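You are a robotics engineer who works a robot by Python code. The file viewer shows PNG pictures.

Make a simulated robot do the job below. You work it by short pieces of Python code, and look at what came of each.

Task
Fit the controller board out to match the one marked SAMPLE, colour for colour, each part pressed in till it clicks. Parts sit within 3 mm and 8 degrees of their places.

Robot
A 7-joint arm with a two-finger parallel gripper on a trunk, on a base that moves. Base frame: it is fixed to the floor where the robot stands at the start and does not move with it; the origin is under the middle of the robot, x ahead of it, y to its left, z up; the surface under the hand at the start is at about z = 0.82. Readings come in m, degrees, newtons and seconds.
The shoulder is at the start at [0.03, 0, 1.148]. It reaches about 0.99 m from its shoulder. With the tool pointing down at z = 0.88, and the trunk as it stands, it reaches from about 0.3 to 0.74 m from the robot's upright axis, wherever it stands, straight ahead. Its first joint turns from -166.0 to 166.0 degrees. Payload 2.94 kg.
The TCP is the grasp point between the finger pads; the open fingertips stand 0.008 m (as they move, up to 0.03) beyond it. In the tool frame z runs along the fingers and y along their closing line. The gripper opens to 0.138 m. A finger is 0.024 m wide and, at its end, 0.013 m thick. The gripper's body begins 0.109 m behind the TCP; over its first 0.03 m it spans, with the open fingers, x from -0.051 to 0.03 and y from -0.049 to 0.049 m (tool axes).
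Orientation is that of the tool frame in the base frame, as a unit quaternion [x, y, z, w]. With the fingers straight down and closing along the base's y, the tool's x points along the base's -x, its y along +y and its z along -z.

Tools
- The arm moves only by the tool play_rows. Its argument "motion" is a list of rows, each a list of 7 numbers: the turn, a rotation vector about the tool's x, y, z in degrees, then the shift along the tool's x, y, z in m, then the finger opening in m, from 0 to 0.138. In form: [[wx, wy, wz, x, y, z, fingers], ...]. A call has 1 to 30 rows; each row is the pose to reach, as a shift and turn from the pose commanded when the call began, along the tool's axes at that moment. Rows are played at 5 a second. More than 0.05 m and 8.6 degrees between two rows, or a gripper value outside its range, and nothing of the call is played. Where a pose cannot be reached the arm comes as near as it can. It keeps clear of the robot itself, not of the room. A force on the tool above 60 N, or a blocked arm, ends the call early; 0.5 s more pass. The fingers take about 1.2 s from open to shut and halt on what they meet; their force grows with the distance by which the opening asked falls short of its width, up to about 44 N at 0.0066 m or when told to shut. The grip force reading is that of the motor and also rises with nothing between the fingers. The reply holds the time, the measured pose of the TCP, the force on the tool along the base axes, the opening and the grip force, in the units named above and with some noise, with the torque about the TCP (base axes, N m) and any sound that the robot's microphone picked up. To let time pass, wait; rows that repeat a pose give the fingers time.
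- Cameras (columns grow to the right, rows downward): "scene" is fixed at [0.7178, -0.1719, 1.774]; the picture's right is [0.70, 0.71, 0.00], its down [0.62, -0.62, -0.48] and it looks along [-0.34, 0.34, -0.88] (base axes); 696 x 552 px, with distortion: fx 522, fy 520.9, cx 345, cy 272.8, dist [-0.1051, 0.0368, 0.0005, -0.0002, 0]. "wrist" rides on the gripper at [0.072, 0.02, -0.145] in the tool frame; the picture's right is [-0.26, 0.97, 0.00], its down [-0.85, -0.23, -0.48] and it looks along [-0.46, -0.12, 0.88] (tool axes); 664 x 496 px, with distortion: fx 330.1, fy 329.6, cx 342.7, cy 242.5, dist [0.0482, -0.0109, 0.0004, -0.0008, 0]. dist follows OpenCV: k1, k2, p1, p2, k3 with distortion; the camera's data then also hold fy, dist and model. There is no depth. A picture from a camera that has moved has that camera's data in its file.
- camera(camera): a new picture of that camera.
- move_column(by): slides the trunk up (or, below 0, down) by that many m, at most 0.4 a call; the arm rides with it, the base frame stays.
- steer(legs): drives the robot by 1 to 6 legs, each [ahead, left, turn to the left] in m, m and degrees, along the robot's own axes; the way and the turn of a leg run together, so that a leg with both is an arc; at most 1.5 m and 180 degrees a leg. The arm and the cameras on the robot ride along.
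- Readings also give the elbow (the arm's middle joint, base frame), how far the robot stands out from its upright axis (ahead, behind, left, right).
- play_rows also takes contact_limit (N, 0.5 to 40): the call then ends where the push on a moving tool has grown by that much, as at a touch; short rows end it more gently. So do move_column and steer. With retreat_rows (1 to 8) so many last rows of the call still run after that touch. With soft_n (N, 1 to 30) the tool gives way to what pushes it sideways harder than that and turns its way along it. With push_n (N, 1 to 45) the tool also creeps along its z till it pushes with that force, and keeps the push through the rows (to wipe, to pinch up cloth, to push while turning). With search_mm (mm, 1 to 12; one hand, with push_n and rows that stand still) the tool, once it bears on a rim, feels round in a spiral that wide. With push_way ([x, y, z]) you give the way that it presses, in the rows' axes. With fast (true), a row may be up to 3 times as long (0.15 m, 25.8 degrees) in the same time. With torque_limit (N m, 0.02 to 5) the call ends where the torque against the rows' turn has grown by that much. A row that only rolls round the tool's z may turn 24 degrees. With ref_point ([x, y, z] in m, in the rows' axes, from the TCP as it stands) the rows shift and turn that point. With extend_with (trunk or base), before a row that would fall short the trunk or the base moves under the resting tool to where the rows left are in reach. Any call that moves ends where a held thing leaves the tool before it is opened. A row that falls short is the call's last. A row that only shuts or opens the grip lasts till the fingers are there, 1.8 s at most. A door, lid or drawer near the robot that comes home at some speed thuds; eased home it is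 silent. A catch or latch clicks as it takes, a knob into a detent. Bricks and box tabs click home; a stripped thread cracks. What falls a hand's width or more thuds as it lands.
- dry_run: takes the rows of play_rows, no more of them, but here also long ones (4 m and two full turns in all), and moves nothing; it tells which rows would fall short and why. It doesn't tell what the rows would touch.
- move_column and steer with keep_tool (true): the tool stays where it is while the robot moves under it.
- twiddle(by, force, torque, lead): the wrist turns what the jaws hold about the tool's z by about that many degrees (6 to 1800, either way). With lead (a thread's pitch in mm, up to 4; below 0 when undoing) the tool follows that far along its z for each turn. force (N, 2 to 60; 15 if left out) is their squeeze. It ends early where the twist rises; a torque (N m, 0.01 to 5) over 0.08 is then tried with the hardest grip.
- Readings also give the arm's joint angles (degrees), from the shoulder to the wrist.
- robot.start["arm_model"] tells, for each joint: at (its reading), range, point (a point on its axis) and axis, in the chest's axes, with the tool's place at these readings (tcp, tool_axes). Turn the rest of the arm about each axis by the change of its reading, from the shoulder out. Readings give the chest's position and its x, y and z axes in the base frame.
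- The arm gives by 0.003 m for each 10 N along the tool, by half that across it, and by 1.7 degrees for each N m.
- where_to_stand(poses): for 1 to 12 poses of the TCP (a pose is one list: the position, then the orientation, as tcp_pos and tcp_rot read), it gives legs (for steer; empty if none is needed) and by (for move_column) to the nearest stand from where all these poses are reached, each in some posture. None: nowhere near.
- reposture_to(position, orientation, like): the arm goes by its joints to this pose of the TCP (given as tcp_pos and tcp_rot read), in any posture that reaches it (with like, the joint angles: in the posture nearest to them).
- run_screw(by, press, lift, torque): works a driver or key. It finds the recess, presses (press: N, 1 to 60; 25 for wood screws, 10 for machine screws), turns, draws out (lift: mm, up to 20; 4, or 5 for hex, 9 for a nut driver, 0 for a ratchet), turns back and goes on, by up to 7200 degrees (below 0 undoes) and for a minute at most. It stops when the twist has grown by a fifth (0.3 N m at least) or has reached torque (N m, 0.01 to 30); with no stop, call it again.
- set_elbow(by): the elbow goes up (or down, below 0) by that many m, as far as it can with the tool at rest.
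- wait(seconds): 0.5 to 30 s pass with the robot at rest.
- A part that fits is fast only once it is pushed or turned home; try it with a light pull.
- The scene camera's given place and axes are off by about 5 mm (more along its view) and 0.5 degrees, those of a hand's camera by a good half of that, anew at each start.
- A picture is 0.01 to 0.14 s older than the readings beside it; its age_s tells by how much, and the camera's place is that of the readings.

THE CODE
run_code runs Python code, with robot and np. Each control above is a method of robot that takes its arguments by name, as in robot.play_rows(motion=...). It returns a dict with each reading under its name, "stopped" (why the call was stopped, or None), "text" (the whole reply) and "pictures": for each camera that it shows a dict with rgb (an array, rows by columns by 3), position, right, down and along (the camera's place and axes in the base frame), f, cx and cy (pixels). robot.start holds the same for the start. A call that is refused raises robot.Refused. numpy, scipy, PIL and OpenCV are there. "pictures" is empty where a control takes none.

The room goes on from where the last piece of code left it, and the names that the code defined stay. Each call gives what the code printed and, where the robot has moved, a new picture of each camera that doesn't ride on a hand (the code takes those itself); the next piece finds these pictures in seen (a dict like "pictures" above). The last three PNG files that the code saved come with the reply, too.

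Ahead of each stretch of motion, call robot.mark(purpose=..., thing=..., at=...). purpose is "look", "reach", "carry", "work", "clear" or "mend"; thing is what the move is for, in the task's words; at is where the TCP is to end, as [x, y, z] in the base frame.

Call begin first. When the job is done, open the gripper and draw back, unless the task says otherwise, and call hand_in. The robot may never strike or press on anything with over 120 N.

Request:
begin()

```text
The code runs in /workdir/runs/start0.
time: 0.0
tcp_pos: [0.4263, 0.0763, 1.1185]
tcp_rot: [0.0, 1.0, 0.0, 0.0]
force: [1.3, -0.9, -0.3]
ft_torque: [0.01, -0.01, 0.02]
width: 0.1381
grip_force: 0.0
joint angles: [-12.1, 5.7, -1.3, 108.6, 0.1, 65.7, 10.7]
elbow: [0.1001, 0.0131, 1.504]
trunk travel left (down, up): [-0.369, 0.085]
robot x, y, heading: [-0.0013, -0.0005, -0.0]
stands out: [0.477, 0.283, 0.283, 0.283]
chest position: [-0.0001, 0.0013, 1.1488]
chest axes: [[1.0, 0.0, 0.0], [0.0, 1.0, 0.0], [0.0, 0.0, 1.0]]
at 0 s; pictures: scene
```

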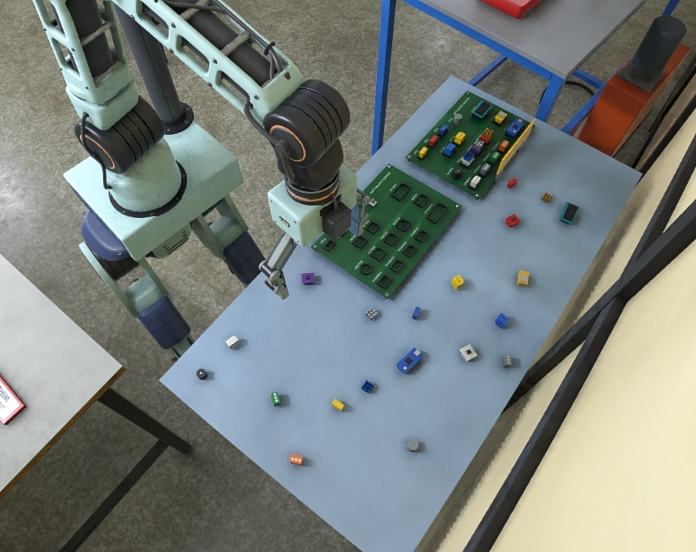

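```python
from PIL import Image
import cv2
print(robot.start.keys())
print(robot.start['arm_model'])
s=robot.camera(camera='scene'); w=robot.camera(camera='wrist')
print(s['text']); print(w['text'])
S0=s['pictures']['scene']; W0=w['pictures']['wrist']
print({k:v for k,v in S0.items() if k!='rgb'}); print({k:v for k,v in W0.items() if k!='rgb'})
Image.fromarray(W0['rgb']).resize((1328,992),Image.LANCZOS).save('w0.png')
Image.fromarray(S0['rgb']).crop((380,70,620,250)).resize((1440,1080),Image.LANCZOS).save('s0a.png')
Image.fromarray(S0['rgb']).crop((160,150,560,490)).resize((1400,1190),Image.LANCZOS).save('s0b.png')
```

```text
dict_keys(['stopped', 'text', 'time', 'tcp_pos', 'tcp_rot', 'force', 'ft_torque', 'width', 'grip_force', 'joint angles', 'elbow', 'trunk travel left (down, up)', 'robot x, y, heading', 'stands out', 'chest position', 'chest axes', 'pictures', 'arm_model'])
{'at': [-12.06, 5.72, -1.27, 108.58, 0.15, 65.7, 10.73], 'range': [[-164.0, 164.0], [-84.0, 118.0], [-147.0, 147.0], [2.0, 147.0], [-164.0, 164.0], [-115.0, 115.0], [-172.0, 172.0]], 'point': [[0.03, 0.0, -0.14], [0.03, 0.0, 0.0], [0.0405, 0.0023, 0.1075], [0.0985, 0.0139, 0.3548], [0.2126, 0.0356, 0.3399], [0.4258, 0.076, 0.242], [0.4258, 0.076, 0.172]], 'axis': [[0.0, 0.0, -1.0], [-0.2089, 0.9779, 0.0], [0.0975, 0.0208, 0.995], [-0.1872, 0.9823, -0.0022], [0.8955, 0.1697, -0.4115], [-0.1862, 0.9825, 0.0001], [0.0, 0.0001, -1.0]], 'slides': [False, False, False, False, False, False, False], 'tcp': [0.4258, 0.076, -0.03], 'tool_axes': [[-1.0, 0.0001, 0.0], [0.0001, 1.0, 0.0001], [0.0, 0.0001, -1.0]]}
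taken
taken
{'position': array([ 0.7178, -0.1719,  1.774 ]), 'right': array([0.7043, 0.71  , 0.    ]), 'down': array([ 0.6237, -0.6187, -0.4778]), 'along': array([-0.3392,  0.3365, -0.8785]), 'f': 522.0, 'cx': 345.0, 'cy': 272.8, 'fy': 520.9, 'dist': array([-0.1051,  0.0368,  0.0005, -0.0002,  0.    ]), 'model': 'radial', 'age_s': 0.071}
{'position': array([0.3526, 0.0964, 1.2633]), 'right': array([2.626e-01, 9.649e-01, 1.000e-04]), 'down': array([ 0.8483, -0.2309,  0.4765]), 'along': array([ 0.4598, -0.1251, -0.8792]), 'f': 330.1, 'cx': 342.7, 'cy': 242.5, 'fy': 329.6, 'dist': array([ 0.0482, -0.0109,  0.0004, -0.0008,  0.    ]), 'model': 'radial', 'age_s': 0.041}
at 0 s; pictures: w0.png, s0a.png, s0b.png
```

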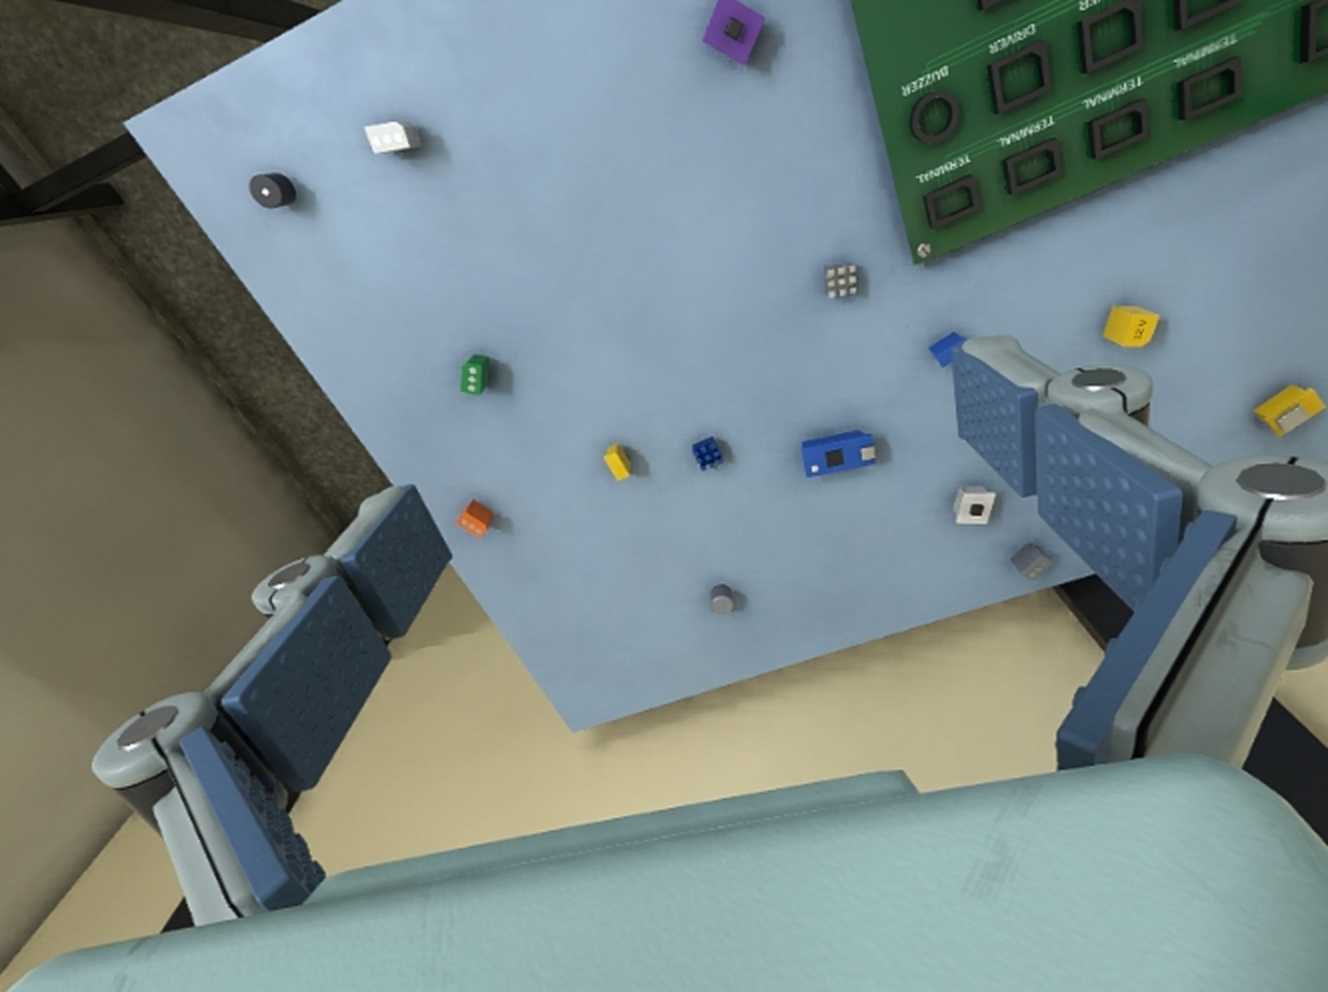

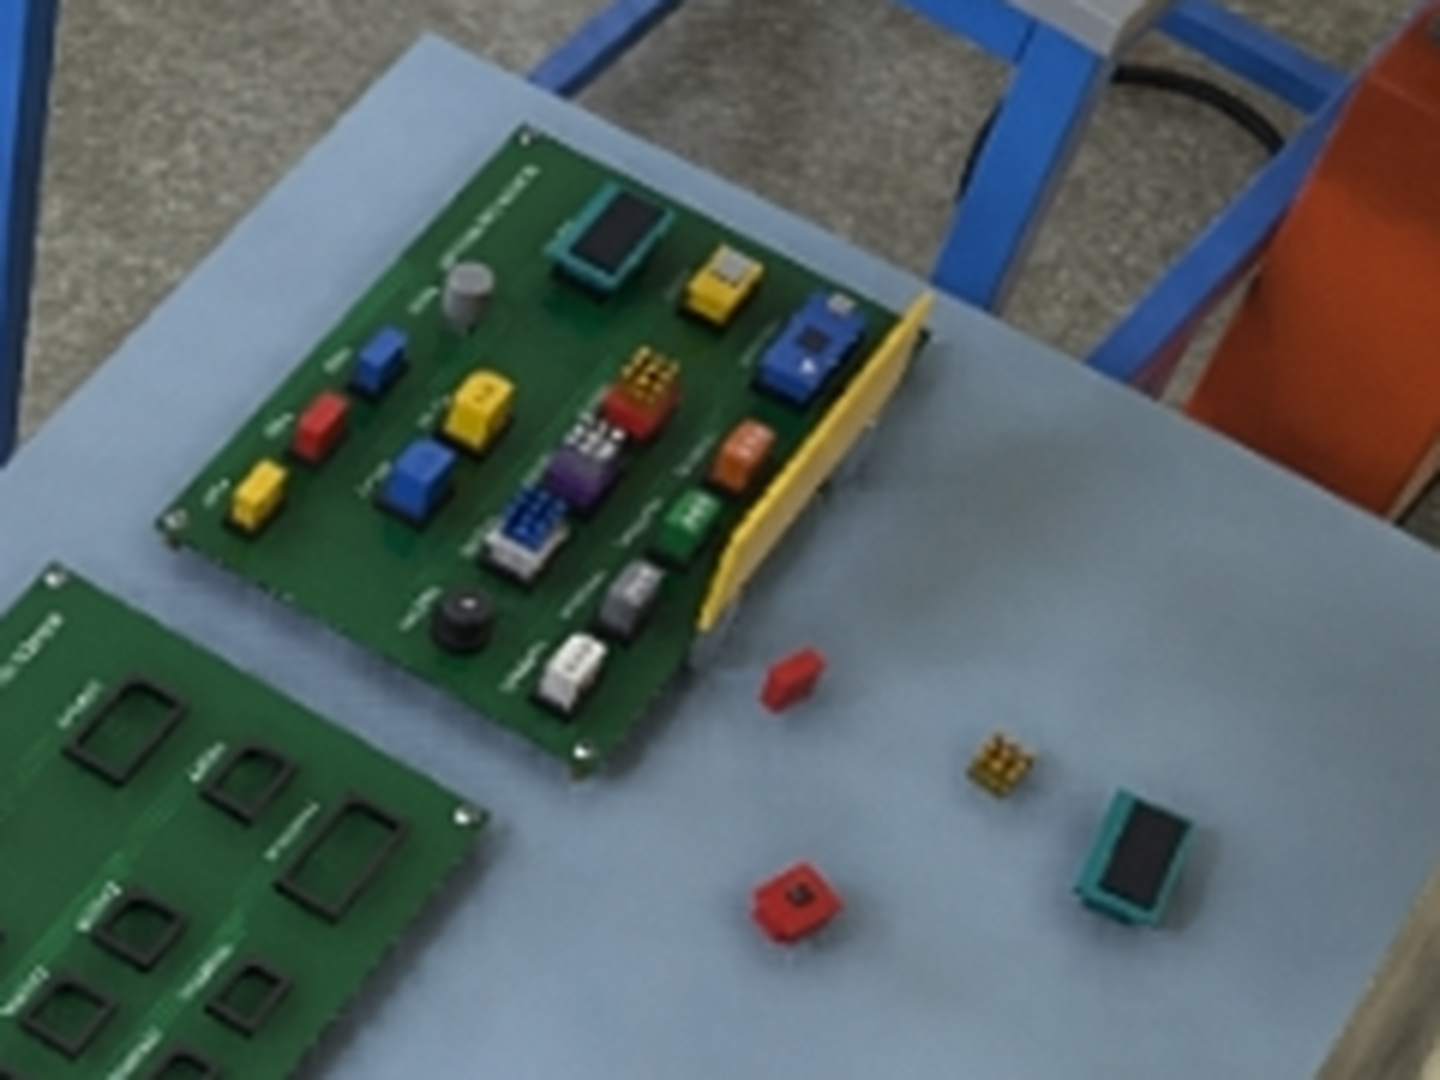

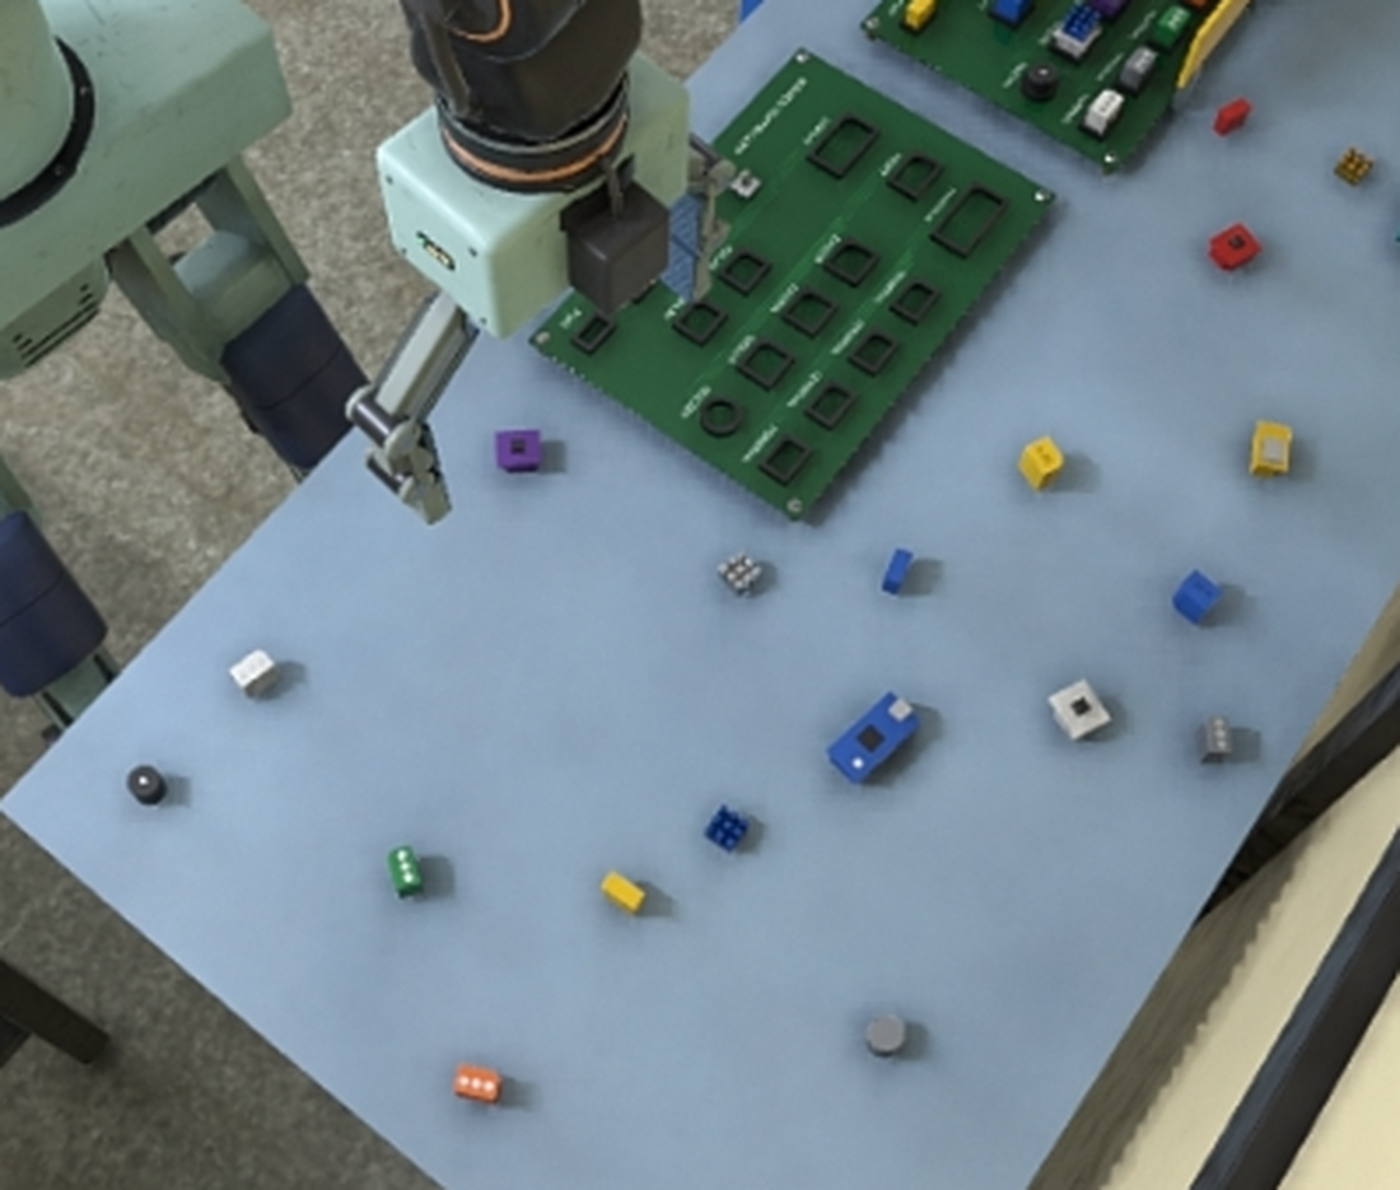

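```python
from scipy.spatial.transform import Rotation as Rot
from scipy.optimize import least_squares
from PIL import ImageDraw
import time, pickle
def Kmat(c): return np.array([[c['f'],0,c['cx']],[0,c.get('fy',c['f']),c['cy']],[0,0,1.]])
def Rcam(c):
    M=np.stack([c['right'],c['down'],c['along']],1); u,_,vt=np.linalg.svd(M); return u@vt
def rays(c,uv):
    uv=np.array(uv,float).reshape(-1,1,2)
    n=cv2.undistortPointsIter(uv,Kmat(c),np.array(c['dist'],float),None,None,(3,50,1e-9)).reshape(-1,2)
    d=np.c_[n,np.ones(len(n))]@Rcam(c).T
    return d/np.linalg.norm(d,axis=1,keepdims=True)
def back(c,uv,z):
    d=rays(c,uv); p=np.array(c['position']); t=(z-p[2])/d[:,2]
    return p+d*t[:,None]
def proj(c,P):
    P=np.array(P,float).reshape(-1,3); q=(P-np.array(c['position']))@Rcam(c)
    x=q[:,0]/q[:,2]; y=q[:,1]/q[:,2]; k1,k2,p1,p2,k3=c['dist']; r2=x*x+y*y
    g=1+k1*r2+k2*r2*r2+k3*r2**3
    xd=x*g+2*p1*x*y+p2*(r2+2*x*x); yd=y*g+p1*(r2+2*y*y)+2*p2*x*y
    return np.c_[c['f']*xd+c['cx'],c['fy']*yd+c['cy']]
def snap(cam,n=4):
    L=[robot.camera(camera=cam)['pictures'][cam] for _ in range(n)]
    c=dict(L[-1]); c['rgb']=np.clip(np.mean([l['rgb'].astype(float) for l in L],0)+.5,0,255).astype(np.uint8)
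    for k in ['position','right','down','along']: c[k]=np.mean([l[k] for l in L],0)
    return c
def ortho(c,x0,x1,y0,y1,z,res=0.0004):
    # picture: up=+x, left=+y
    xs=np.arange(x1,x0,-res); ys=np.arange(y1,y0,-res)
    X,Y=np.meshgrid(xs,ys,indexing='ij')
    uv=proj(c,np.c_[X.ravel(),Y.ravel(),np.full(X.size,z)]).reshape(len(xs),len(ys),2).astype(np.float32)
    return cv2.remap(c['rgb'],uv[...,0],uv[...,1],cv2.INTER_CUBIC)
t=time.time(); S0=snap('scene',8); W0=snap('wrist',8); print(time.time()-t)
px={'drv_purple':(308,278),'term_white':(232,341),'buzzer':(202,374),'term_green':(276,398),'term_orange':(296,459),'fuse_yellow':(338,405),'hs_blue':(367,387),'knob':(413,445),'proc':(409,360),'hs_silver':(371,314),'fuse_blue':(416,312),'relay_yellow':(457,281),'radio':(523,277),'relay_blue':(502,320),'drv_white':(468,352),'term_grey':(507,360),'drv_red':(513,220),'fuse_red':(512,183),'hs_gold':(547,197),'display':(569,212)}
for k,v in px.items(): print(k,back(S0,v,0.835)[0].round(3))
print('board',back(S0,[(311,247),(389,164),(462,206),(388,299)],0.83).round(3))
print('sample',back(S0,[(406,157),(467,91),(535,126),(477,199)],0.83).round(3))
print('table',back(S0,[(160,380),(451,75),(641,174)],0.82).round(3))
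Image.fromarray(ortho(S0,0.2,0.9,-0.3,0.8,0.83,0.0007)).save('o.png')
```

```text
6.67088770866394
drv_purple [0.311 0.126 0.835]
term_white [ 0.308 -0.072  0.835]
buzzer [ 0.32  -0.154  0.835]
term_green [ 0.451 -0.085  0.835]
term_orange [ 0.557 -0.132  0.835]
fuse_yellow [ 0.54  -0.013  0.835]
hs_blue [0.554 0.048 0.835]
knob [0.684 0.03  0.835]
proc [0.573 0.141 0.835]
hs_silver [0.457 0.159 0.835]
fuse_blue [0.516 0.225 0.835]
relay_yellow [0.53  0.337 0.835]
radio [0.621 0.442 0.835]
relay_blue [0.648 0.333 0.835]
drv_white [0.643 0.233 0.835]
term_grey [0.706 0.273 0.835]
drv_red [0.521 0.543 0.835]
fuse_red [0.458 0.625 0.835]
hs_gold [0.539 0.651 0.835]
display [0.598 0.653 0.835]
board [[0.258 0.182 0.83 ]
 [0.22  0.467 0.83 ]
 [0.416 0.495 0.83 ]
 [0.457 0.209 0.83 ]]
sample [[0.233 0.511 0.83 ]
 [0.194 0.795 0.83 ]
 [0.39  0.821 0.83 ]
 [0.428 0.534 0.83 ]]
table [[ 0.267 -0.22   0.82 ]
 [ 0.119  0.823  0.82 ]
 [ 0.66   0.893  0.82 ]]
at 0 s; pictures: o.png
```

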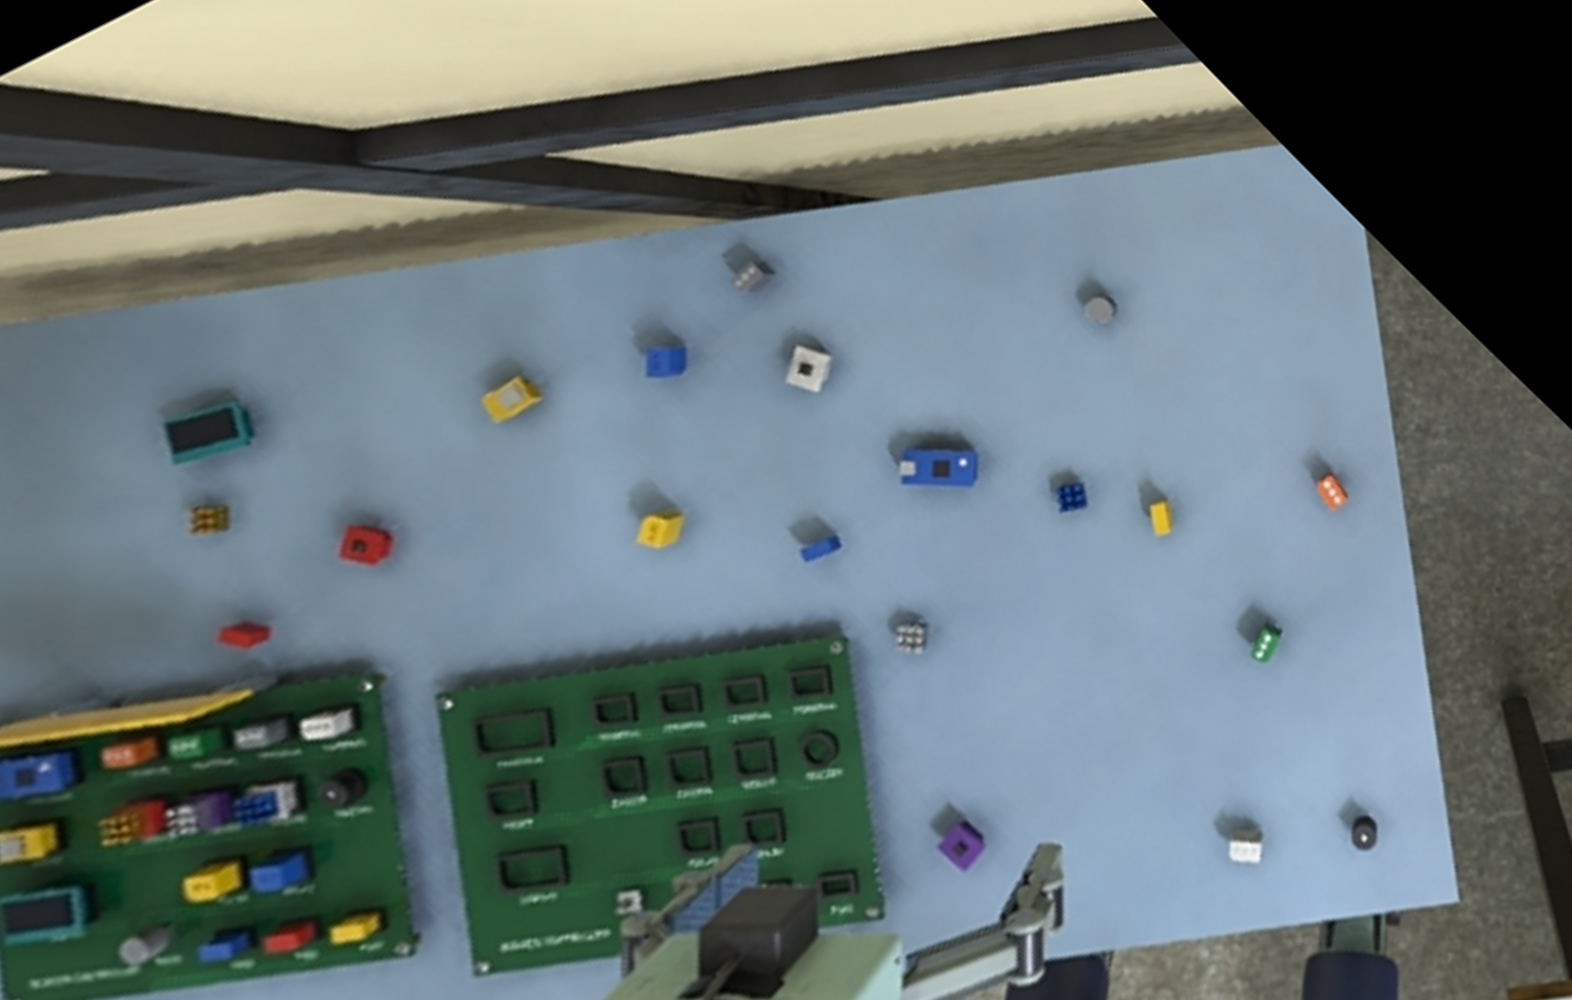

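```python
L=[robot.camera(camera='wrist') for _ in range(10)]
print(L[0].keys())
print(np.array([l['pictures']['wrist']['position'] for l in L]))
print(np.array([l['pictures']['wrist']['along'] for l in L]))
print(np.std([l['pictures']['wrist']['rgb'].astype(float) for l in L],0).mean())
def Rdown(yaw): return Rot.from_euler('z',yaw,degrees=True)*Rot.from_quat([0,1,0,0])
def pose(p,yaw): return [float(v) for v in p]+[float(v) for v in Rdown(yaw).as_quat()]
P0={k:back(S0,v,0.835)[0] for k,v in px.items()}
ps=[pose([*P0[k][:2],0.86],0) for k in ['display','term_grey','radio','hs_gold']]+[pose([0.275,0.215,0.87],8),pose([0.29,0.43,0.87],8)]
print(robot.where_to_stand(poses=ps)['text'])
ps+= [pose([*P0[k][:2],0.86],0) for k in ['knob','term_orange','drv_purple']]
print(robot.where_to_stand(poses=ps)['text'])
im=Image.fromarray(W0['rgb'])
im.crop((420,0,664,140)).resize((1464,840),Image.LANCZOS).save('a.png')
Image.fromarray(S0['rgb']).crop((0,0,400,400)).resize((1200,1200),Image.LANCZOS).save('b.png')
tiles=[]
for k in px:
    u,v=proj(W0,P0[k])[0]
    if 0<u<664 and 0<v<496:
        t=im.crop((int(u)-22,int(v)-22,int(u)+22,int(v)+22)).resize((308,308),Image.LANCZOS); ImageDraw.Draw(t).text((2,2),k); tiles.append(t)
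def sheet(tiles,n,name):
    w,h=tiles[0].size; m=(len(tiles)+n-1)//n; o=Image.new('RGB',(w*n,h*m))
    for i,t in enumerate(tiles): o.paste(t,((i%n)*w,(i//n)*h))
    o.save(name)
sheet(tiles,4,'c.png')
```

```text
dict_keys(['stopped', 'text', 'taken', 'pictures'])
[[0.3526 0.0964 1.2633]
 [0.3526 0.0964 1.2633]
 [0.3526 0.0964 1.2633]
 [0.3526 0.0964 1.2633]
 [0.3526 0.0964 1.2633]
 [0.3526 0.0964 1.2633]
 [0.3526 0.0964 1.2633]
 [0.3526 0.0964 1.2633]
 [0.3526 0.0964 1.2633]
 [0.3526 0.0964 1.2633]]
[[ 0.4598 -0.1251 -0.8792]
 [ 0.4598 -0.1251 -0.8792]
 [ 0.4598 -0.1251 -0.8792]
 [ 0.4598 -0.1251 -0.8792]
 [ 0.4598 -0.1251 -0.8792]
 [ 0.4598 -0.1251 -0.8792]
 [ 0.4598 -0.1251 -0.8792]
 [ 0.4598 -0.1251 -0.8792]
 [ 0.4598 -0.1251 -0.8792]
 [ 0.4598 -0.1251 -0.8792]]
3.3281721866546867
legs: [[0.15, 0.375, 0.0]]
by: -0.3
legs: [[0.15, 0.225, 0.0]]
by: -0.3
at 0 s; pictures: scene, a.png, b.png, c.png
```

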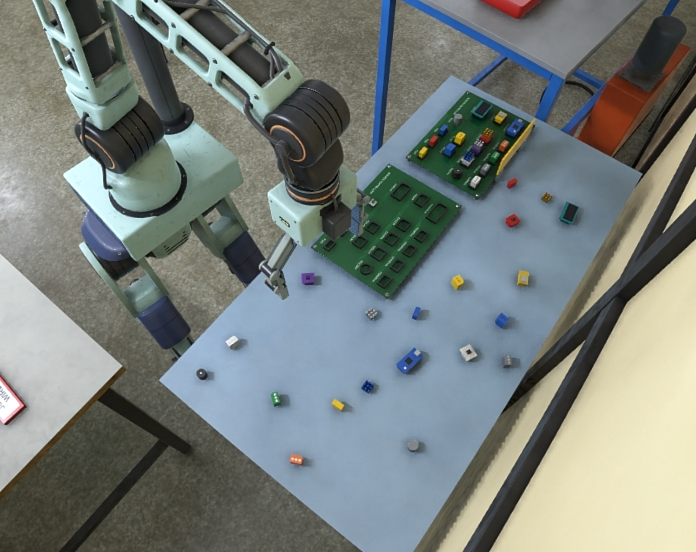

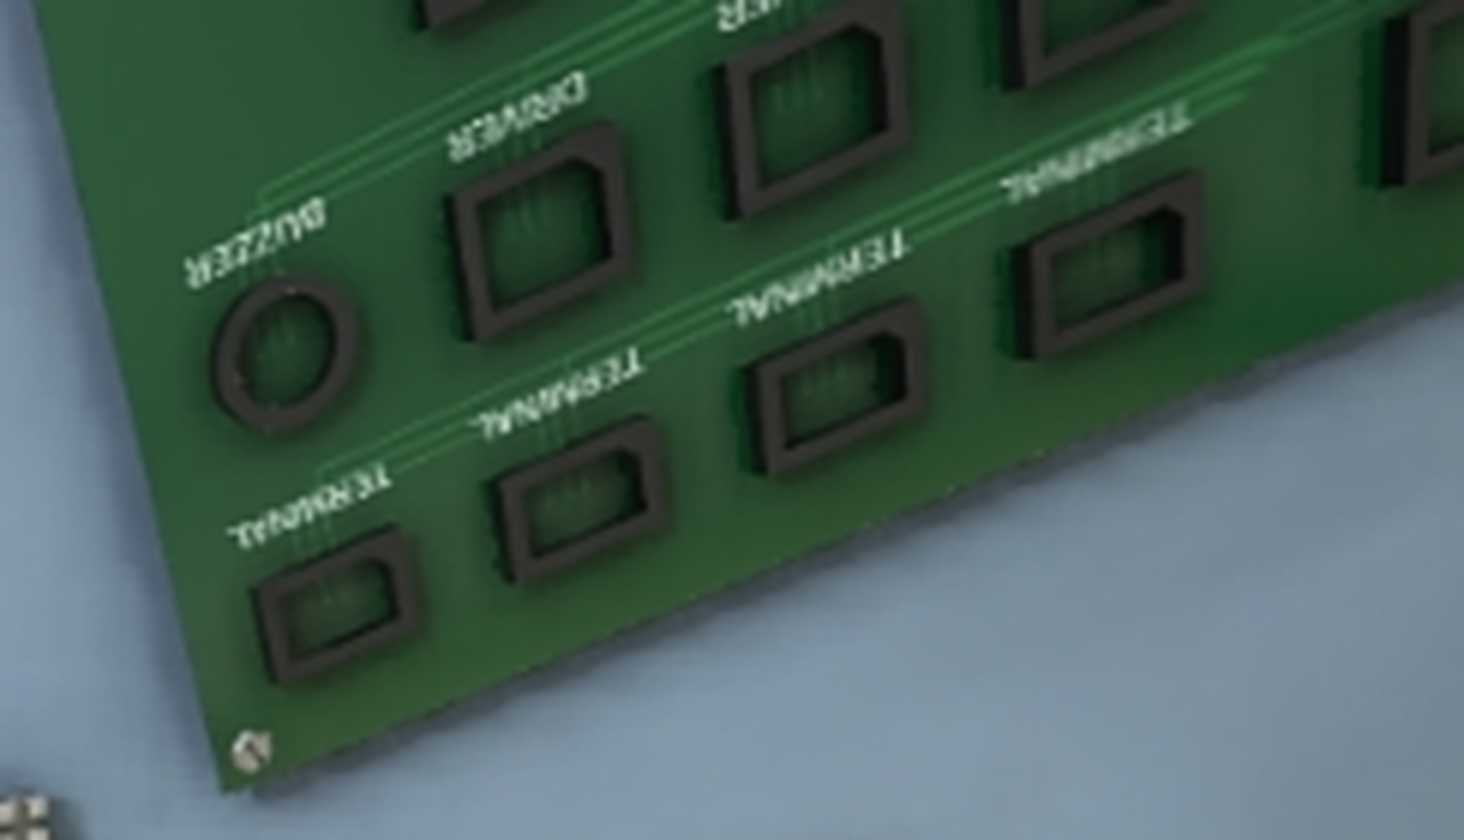

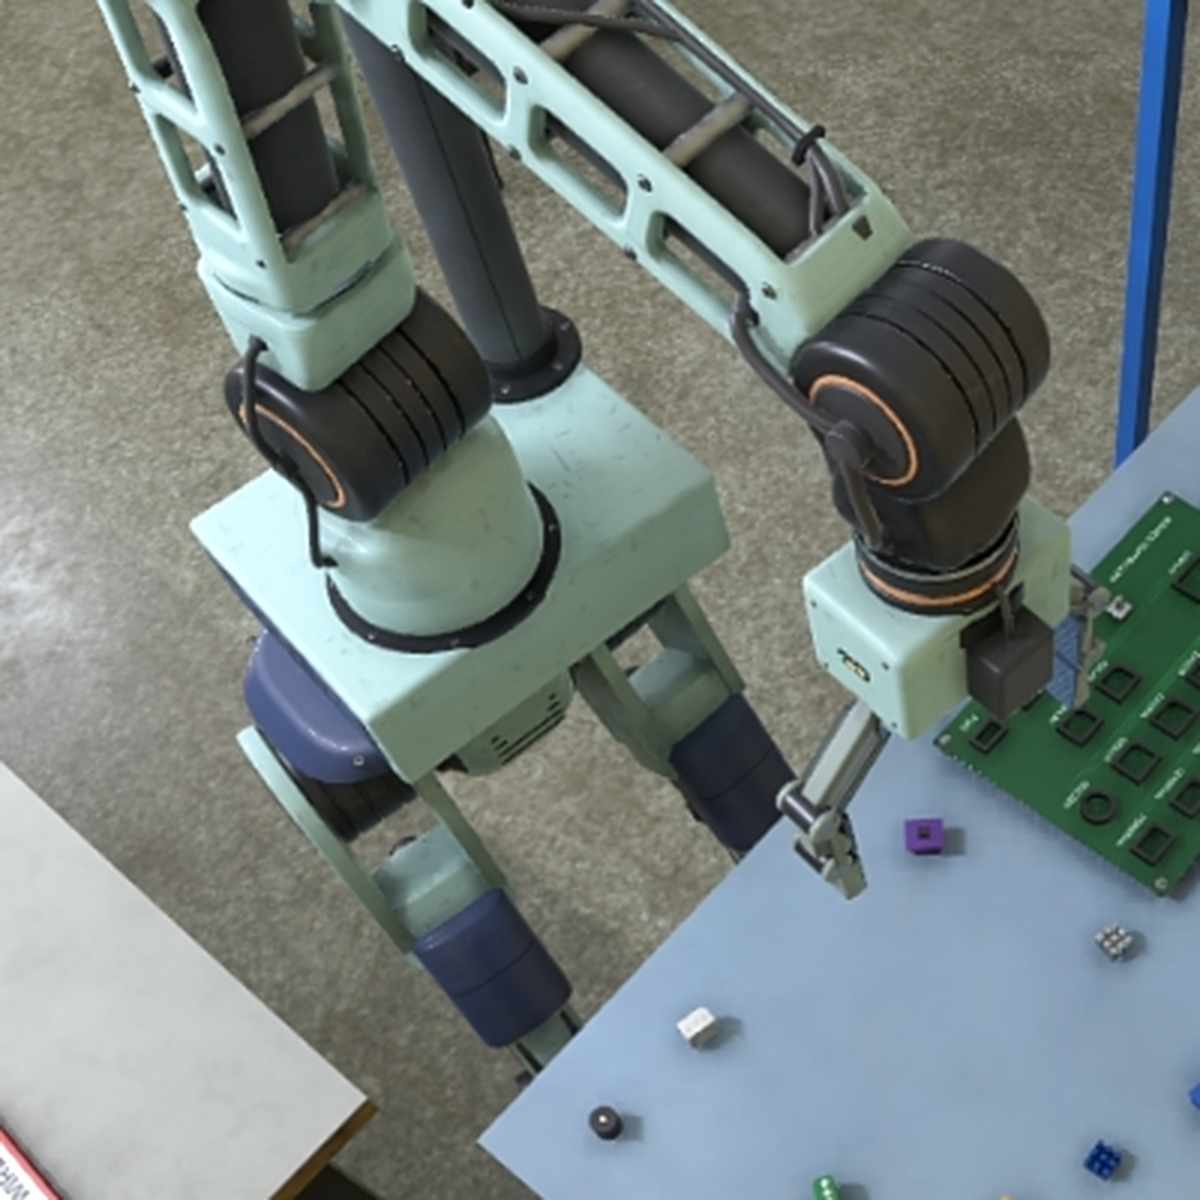

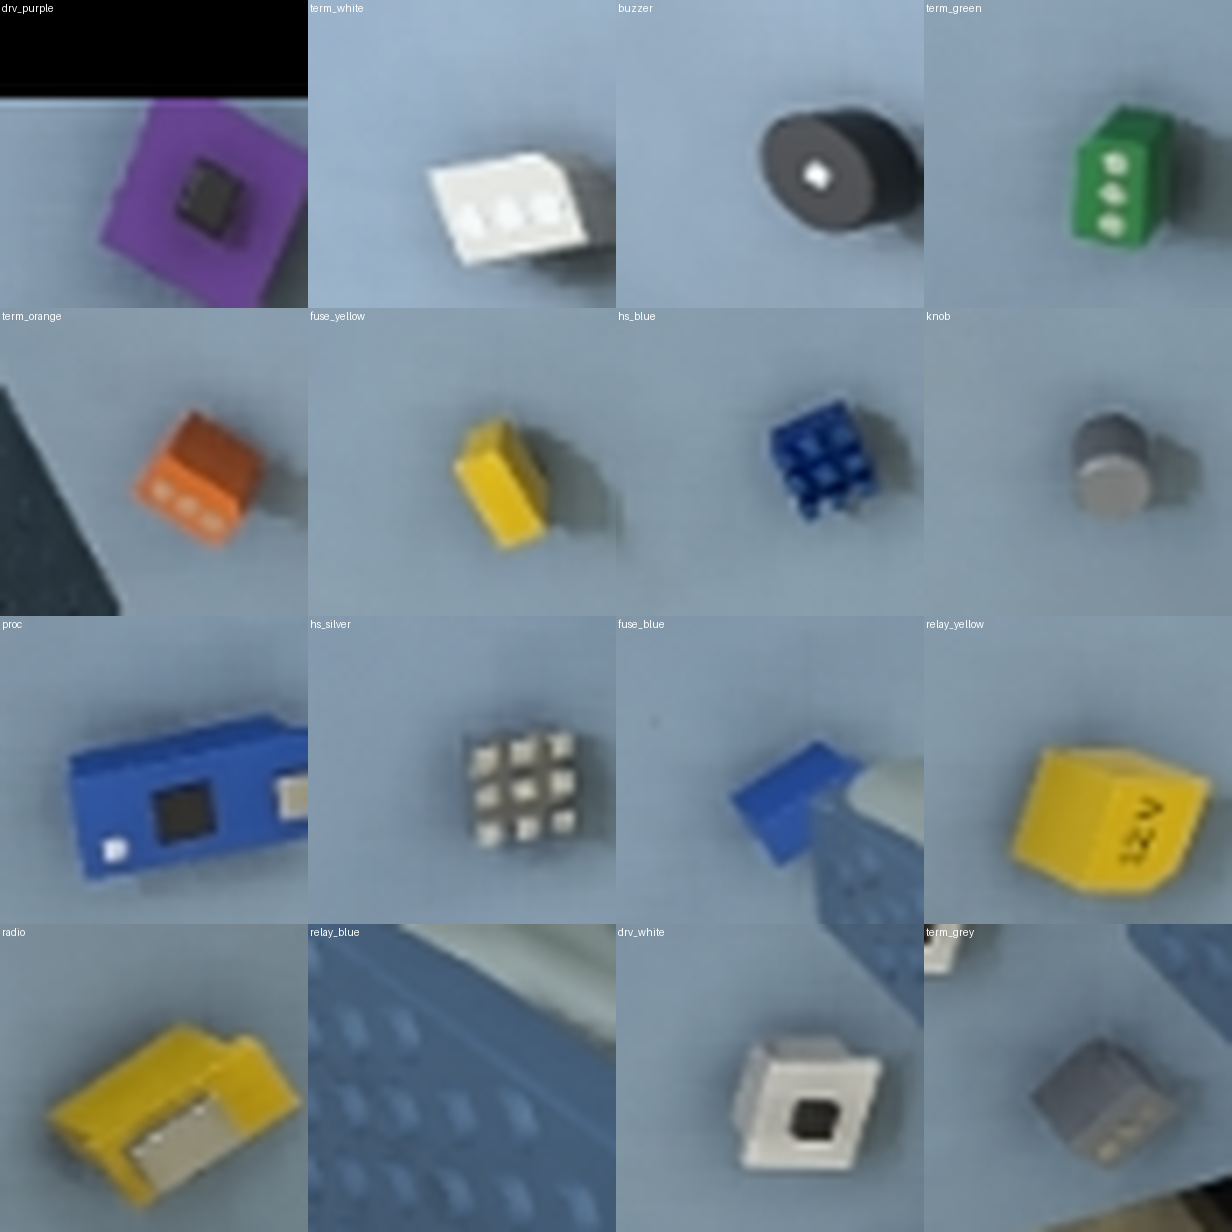

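```python
print('wall foot',back(S0,[(440,551),(545,355),(690,118)],0.0).round(3))
class St: pass
st=St(); st.p=np.array(robot.start['tcp_pos'],float); st.R=Rot.from_quat(robot.start['tcp_rot']); st.w=0.138; st.yaw=0.; st.last=robot.start
LOG=[]; VIEWS=[]
def brief(r):
    y=(Rot.from_quat(r['tcp_rot'])*Rot.from_quat([0,1,0,0]).inv()).as_euler('xyz',degrees=True)
    extra=[l for l in r['text'].split('\n') if not l.startswith(('time','tcp_','force:','ft_torque','width','grip_force','joint angles','elbow','trunk travel','robot x','stands out','chest '))]
    print('t',r['time'],'p',r['tcp_pos'],'rpy',y.round(2),'F',r['force'],'T',r['ft_torque'],'w',r['width'],'g',r['grip_force'],'j7',r['joint angles'][6],'stop',r['stopped'],extra)
def mkrows(poses):
    rows=[]
    for p,yaw,w in poses:
        Rt=yaw if isinstance(yaw,Rot) else Rdown(yaw)
        rv=(st.R.inv()*Rt).as_rotvec(degrees=True); sh=st.R.inv().apply(np.array(p)-st.p)
        rows.append([float(v) for v in (*rv,*sh,w)])
    return rows
def yaw_of(R,near=0):
    y=(R*Rot.from_quat([0,1,0,0]).inv()).as_euler('xyz',degrees=True)[2]
    return (y-near+180)%360-180+near
def play(poses,quiet=False,**kw):
    r=robot.play_rows(motion=mkrows(poses),**kw); p,yaw,w=poses[-1]
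    st.last=r; st.w=w
    if r['stopped'] or any(k in kw for k in('push_n','soft_n')):
        st.p=np.array(r['tcp_pos'],float); st.R=Rot.from_quat(r['tcp_rot']); st.yaw=yaw_of(st.R,st.yaw if isinstance(yaw,Rot) else yaw)
    else:
        st.p=np.array(p,float); st.R=yaw if isinstance(yaw,Rot) else Rdown(yaw); st.yaw=yaw_of(st.R,st.yaw) if isinstance(yaw,Rot) else yaw
    LOG.append((poses,kw,{k:v for k,v in r.items() if k!='pictures'}))
    if not quiet: brief(r)
    return r
def plan(pts,yaw=None,w=None,rad=0.04,vmax=0.045,yspan=(0,1),wspan=(0,1),acc=0.014):
    yaw=st.yaw if yaw is None else yaw; w=st.w if w is None else w
    P=[st.p.copy()]+[np.array(p,float) for p in pts]; D=[P[0]]
    for i in range(1,len(P)-1):
        a,b,c=P[i-1],P[i],P[i+1]; la=np.linalg.norm(a-b); lc=np.linalg.norm(c-b)
        A=b+(a-b)/la*min(rad,la*0.5); C=b+(c-b)/lc*min(rad,lc*0.5)
        D+=[(1-t)**2*A+2*t*(1-t)*b+t*t*C for t in np.linspace(0,1,15)]
    D.append(P[-1]); D=np.array(D); s=np.r_[0,np.cumsum(np.linalg.norm(np.diff(D,axis=0),axis=1)+1e-9)]; Ltot=s[-1]
    u=np.linspace(0,1,600); X=np.stack([np.interp(u*Ltot,s,D[:,k]) for k in range(3)],1)
    def ramp(sp): 
        t=np.clip((u-sp[0])/(sp[1]-sp[0]),0,1); return 0.5*t+0.5*t*t*(3-2*t)
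    Y=st.yaw+(yaw-st.yaw)*ramp(yspan); Wd=st.w+(w-st.w)*ramp(wspan)
    de=np.maximum(np.linalg.norm(np.diff(X,axis=0),axis=1),np.abs(np.diff(Y))/8.2*vmax)+1e-9; e=np.r_[0,np.cumsum(de)]; em=(e[1:]+e[:-1])/2
    v=np.minimum(vmax,np.sqrt(2*acc*np.minimum(em,e[-1]-em))); T=np.r_[0,np.cumsum(de/v)]; n=max(1,int(np.ceil(T[-1])))
    out=[]
    for t in np.linspace(0,T[-1],n+1)[1:]:
        out.append((np.array([np.interp(t,T,X[:,k]) for k in range(3)]),float(np.interp(t,T,Y)),float(np.interp(t,T,Wd))))
    return out
def go(pts,yaw=None,w=None,kw={},**k):
    ps=plan(pts,yaw,w,**k)
    while ps:
        n=min(30,len(ps))
        while abs(ps[n-1][1]-st.yaw)>175: n-=1
        r=play(ps[:n],**kw); ps=ps[n:]
        if r['stopped']: break
    return r
def view(tag,n=6):
    c=snap('wrist',n); c['tag']=tag; c['tcp']=np.array(st.last['tcp_pos']); c['rot']=np.array(st.last['tcp_rot']); c['cmd']=st.p.copy(); c['yaw']=st.yaw; c['w']=st.last['width']; VIEWS.append(c); return c
W0.update(tag='start',tcp=np.array(robot.start['tcp_pos']),rot=np.array(robot.start['tcp_rot']),cmd=st.p.copy(),yaw=0,w=0.138); VIEWS.append(W0)
def show(c,name='w.png',s=2): Image.fromarray(c['rgb']).resize((c['rgb'].shape[1]*s,c['rgb'].shape[0]*s),Image.LANCZOS).save(name)
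def tri(obs):
    A=np.zeros((3,3)); b=np.zeros(3)
    for c,uv in obs:
        d=rays(c,uv)[0]; M=np.eye(3)-np.outer(d,d); A+=M; b+=M@c['position']
    X=np.linalg.solve(A,b); return X,[np.round(proj(c,X)[0]-uv,1) for c,uv in obs]
print(tri([(S0,(200.3,372.3)),(W0,(132.5,95.3))]), back(W0,(132.5,95.3),0.84))
print(tri([(S0,(386.7,294)),(W0,(461.5,124.6))]))
tgt=[0.320,-0.153,0.915]
print(robot.dry_run(motion=mkrows(plan([tgt],-30,0.04)))['text'])
robot.mark(purpose='reach',thing='black buzzer',at=[0.320,-0.153,0.858])
r=go([tgt],-30,0.04)
print(r['text']); print(r['pictures'].keys())
c=view('buzzer_hover'); show(c)
print(c['position'],Rot.from_quat(c['rot']).inv().apply(c['position']-c['tcp']),st.R.inv().apply(c['position']-st.p))
```

```text
wall foot [[ 0.93   0.029  0.   ]
 [ 0.784  0.783 -0.   ]
 [ 0.609  2.319  0.   ]]
(array([ 0.31989911, -0.15226943,  0.83542582]), [array([2.4, 0.8]), array([-4.5, -2.9])]) [[ 0.32411348 -0.14641629  0.84      ]]
(array([0.45222585, 0.21225124, 0.84625822]), [array([ 1.5, -1.1]), array([-3.3, -0. ])])
every row is in reach
t 2.7 p [0.32, -0.1522, 0.9136] rpy [ -0.06   0.22 -29.8 ] F [0.6, -0.5, 0.0] T [-0.01, 0.0, 0.0] w 0.0409 g 0.2 j7 -7.2 stop None ["joints allow a turn about the tool's z of: [230.0, -240.0]"]
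time: 2.7
tcp_pos: [0.32, -0.1522, 0.9136]
tcp_rot: [0.257, 0.966, 0.0, -0.002]
force: [0.6, -0.5, 0.0]
ft_torque: [-0.01, 0.0, 0.0]
width: 0.0409
grip_force: 0.2
joint angles: [13.5, 17.5, -15.5, 135.8, 9.8, 27.8, -7.2]
elbow: [0.1652, -0.0423, 1.4817]
joints allow a turn about the tool's z of: [230.0, -240.0]
trunk travel left (down, up): [-0.369, 0.085]
robot x, y, heading: [-0.0013, -0.0005, -0.0]
stands out: [0.374, 0.283, 0.283, 0.283]
chest position: [-0.0001, 0.0012, 1.1488]
chest axes: [[1.0, 0.0, 0.0], [0.0, 1.0, 0.0001], [0.0, -0.0001, 1.0]]
dict_keys([])
[ 0.2673 -0.0999  1.0598] [ 0.07228663  0.01904786 -0.14594123] [ 0.07218954  0.01963595 -0.1448    ]
at 3 s; pictures: scene, w.png
```

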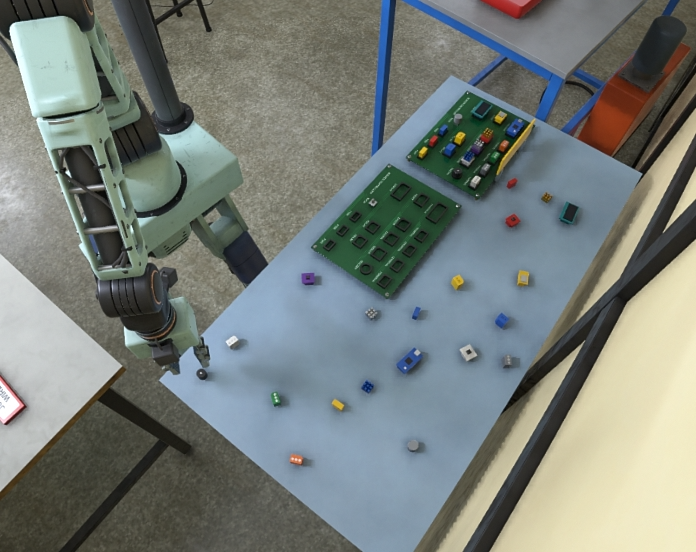

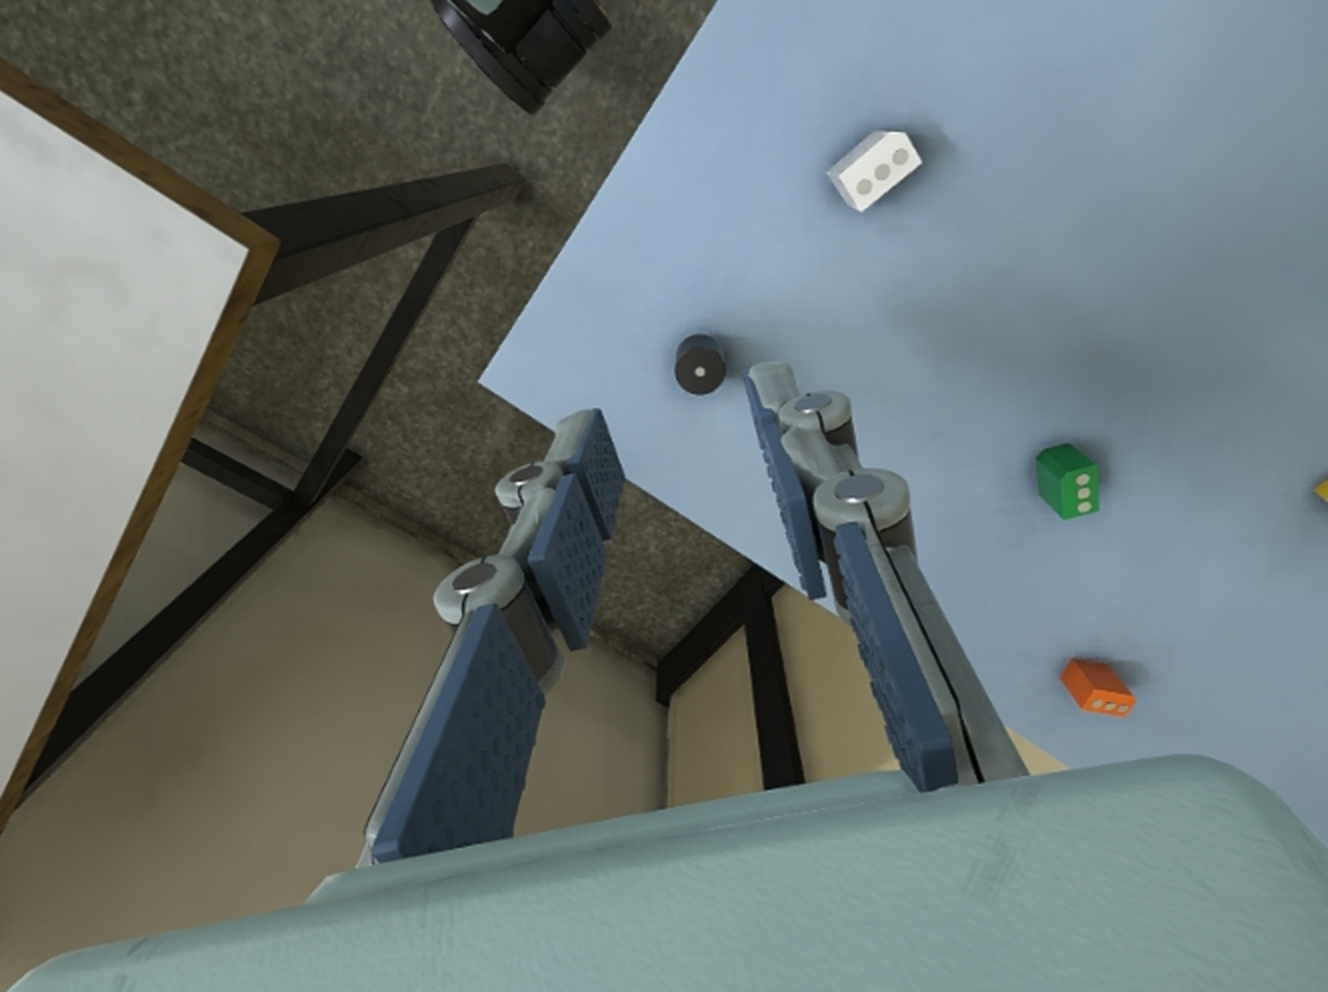

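```python
def crop(c,u,v,h=30,s=10,label='',grid=10):
    u=int(round(u)); v=int(round(v))
    t=Image.fromarray(c['rgb']).crop((u-h,v-h,u+h,v+h)).resize((2*h*s,2*h*s),Image.BICUBIC); d=ImageDraw.Draw(t)
    if grid:
        for g in range(u-h,u+h):
            if g%grid==0: x=(g-u+h+.5)*s; d.line([(x,0),(x,8)],fill='red'); d.text((x-8,10),str(g),fill='red')
        for g in range(v-h,v+h):
            if g%grid==0: y=(g-v+h+.5)*s; d.line([(0,y),(8,y)],fill='red'); d.text((10,y-5),str(g),fill='red')
    d.text((30,2*h*s-14),f'{label} o=({u-h},{v-h}) s={s}',fill='red'); t.info['o']=(u-h,v-h,s)
    return t
W1=VIEWS[1]
sheet([crop(W1,350,183,25),crop(W1,437,86,25),crop(W1,534,241,25),crop(W1,549,343,25),crop(W1,297,222,25),crop(W1,385,200,25)],3,'a.png')
sheet([crop(W0,136,95,25),crop(W0,195,68,25),crop(W0,238,187,25),crop(W0,238,259,25),crop(W0,210,260,25),crop(W0,485,193,25)],3,'b.png')
for c in VIEWS:
    print(Rot.from_quat(c['rot']).inv().apply(c['position']-c['tcp']), (Rot.from_quat(c['rot']).inv().as_matrix()@Rcam(c)).T.round(4))
```

```text
[ 0.0737  0.0201 -0.1448] [[-2.626e-01  9.649e-01 -1.000e-04]
 [-8.483e-01 -2.309e-01 -4.765e-01]
 [-4.598e-01 -1.251e-01  8.792e-01]]
[ 0.07228663  0.01904786 -0.14594123] [[-0.262   0.9651  0.0015]
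 [-0.8483 -0.2296 -0.4771]
 [-0.4601 -0.1263  0.8788]]
at 3 s; pictures: a.png, b.png
```

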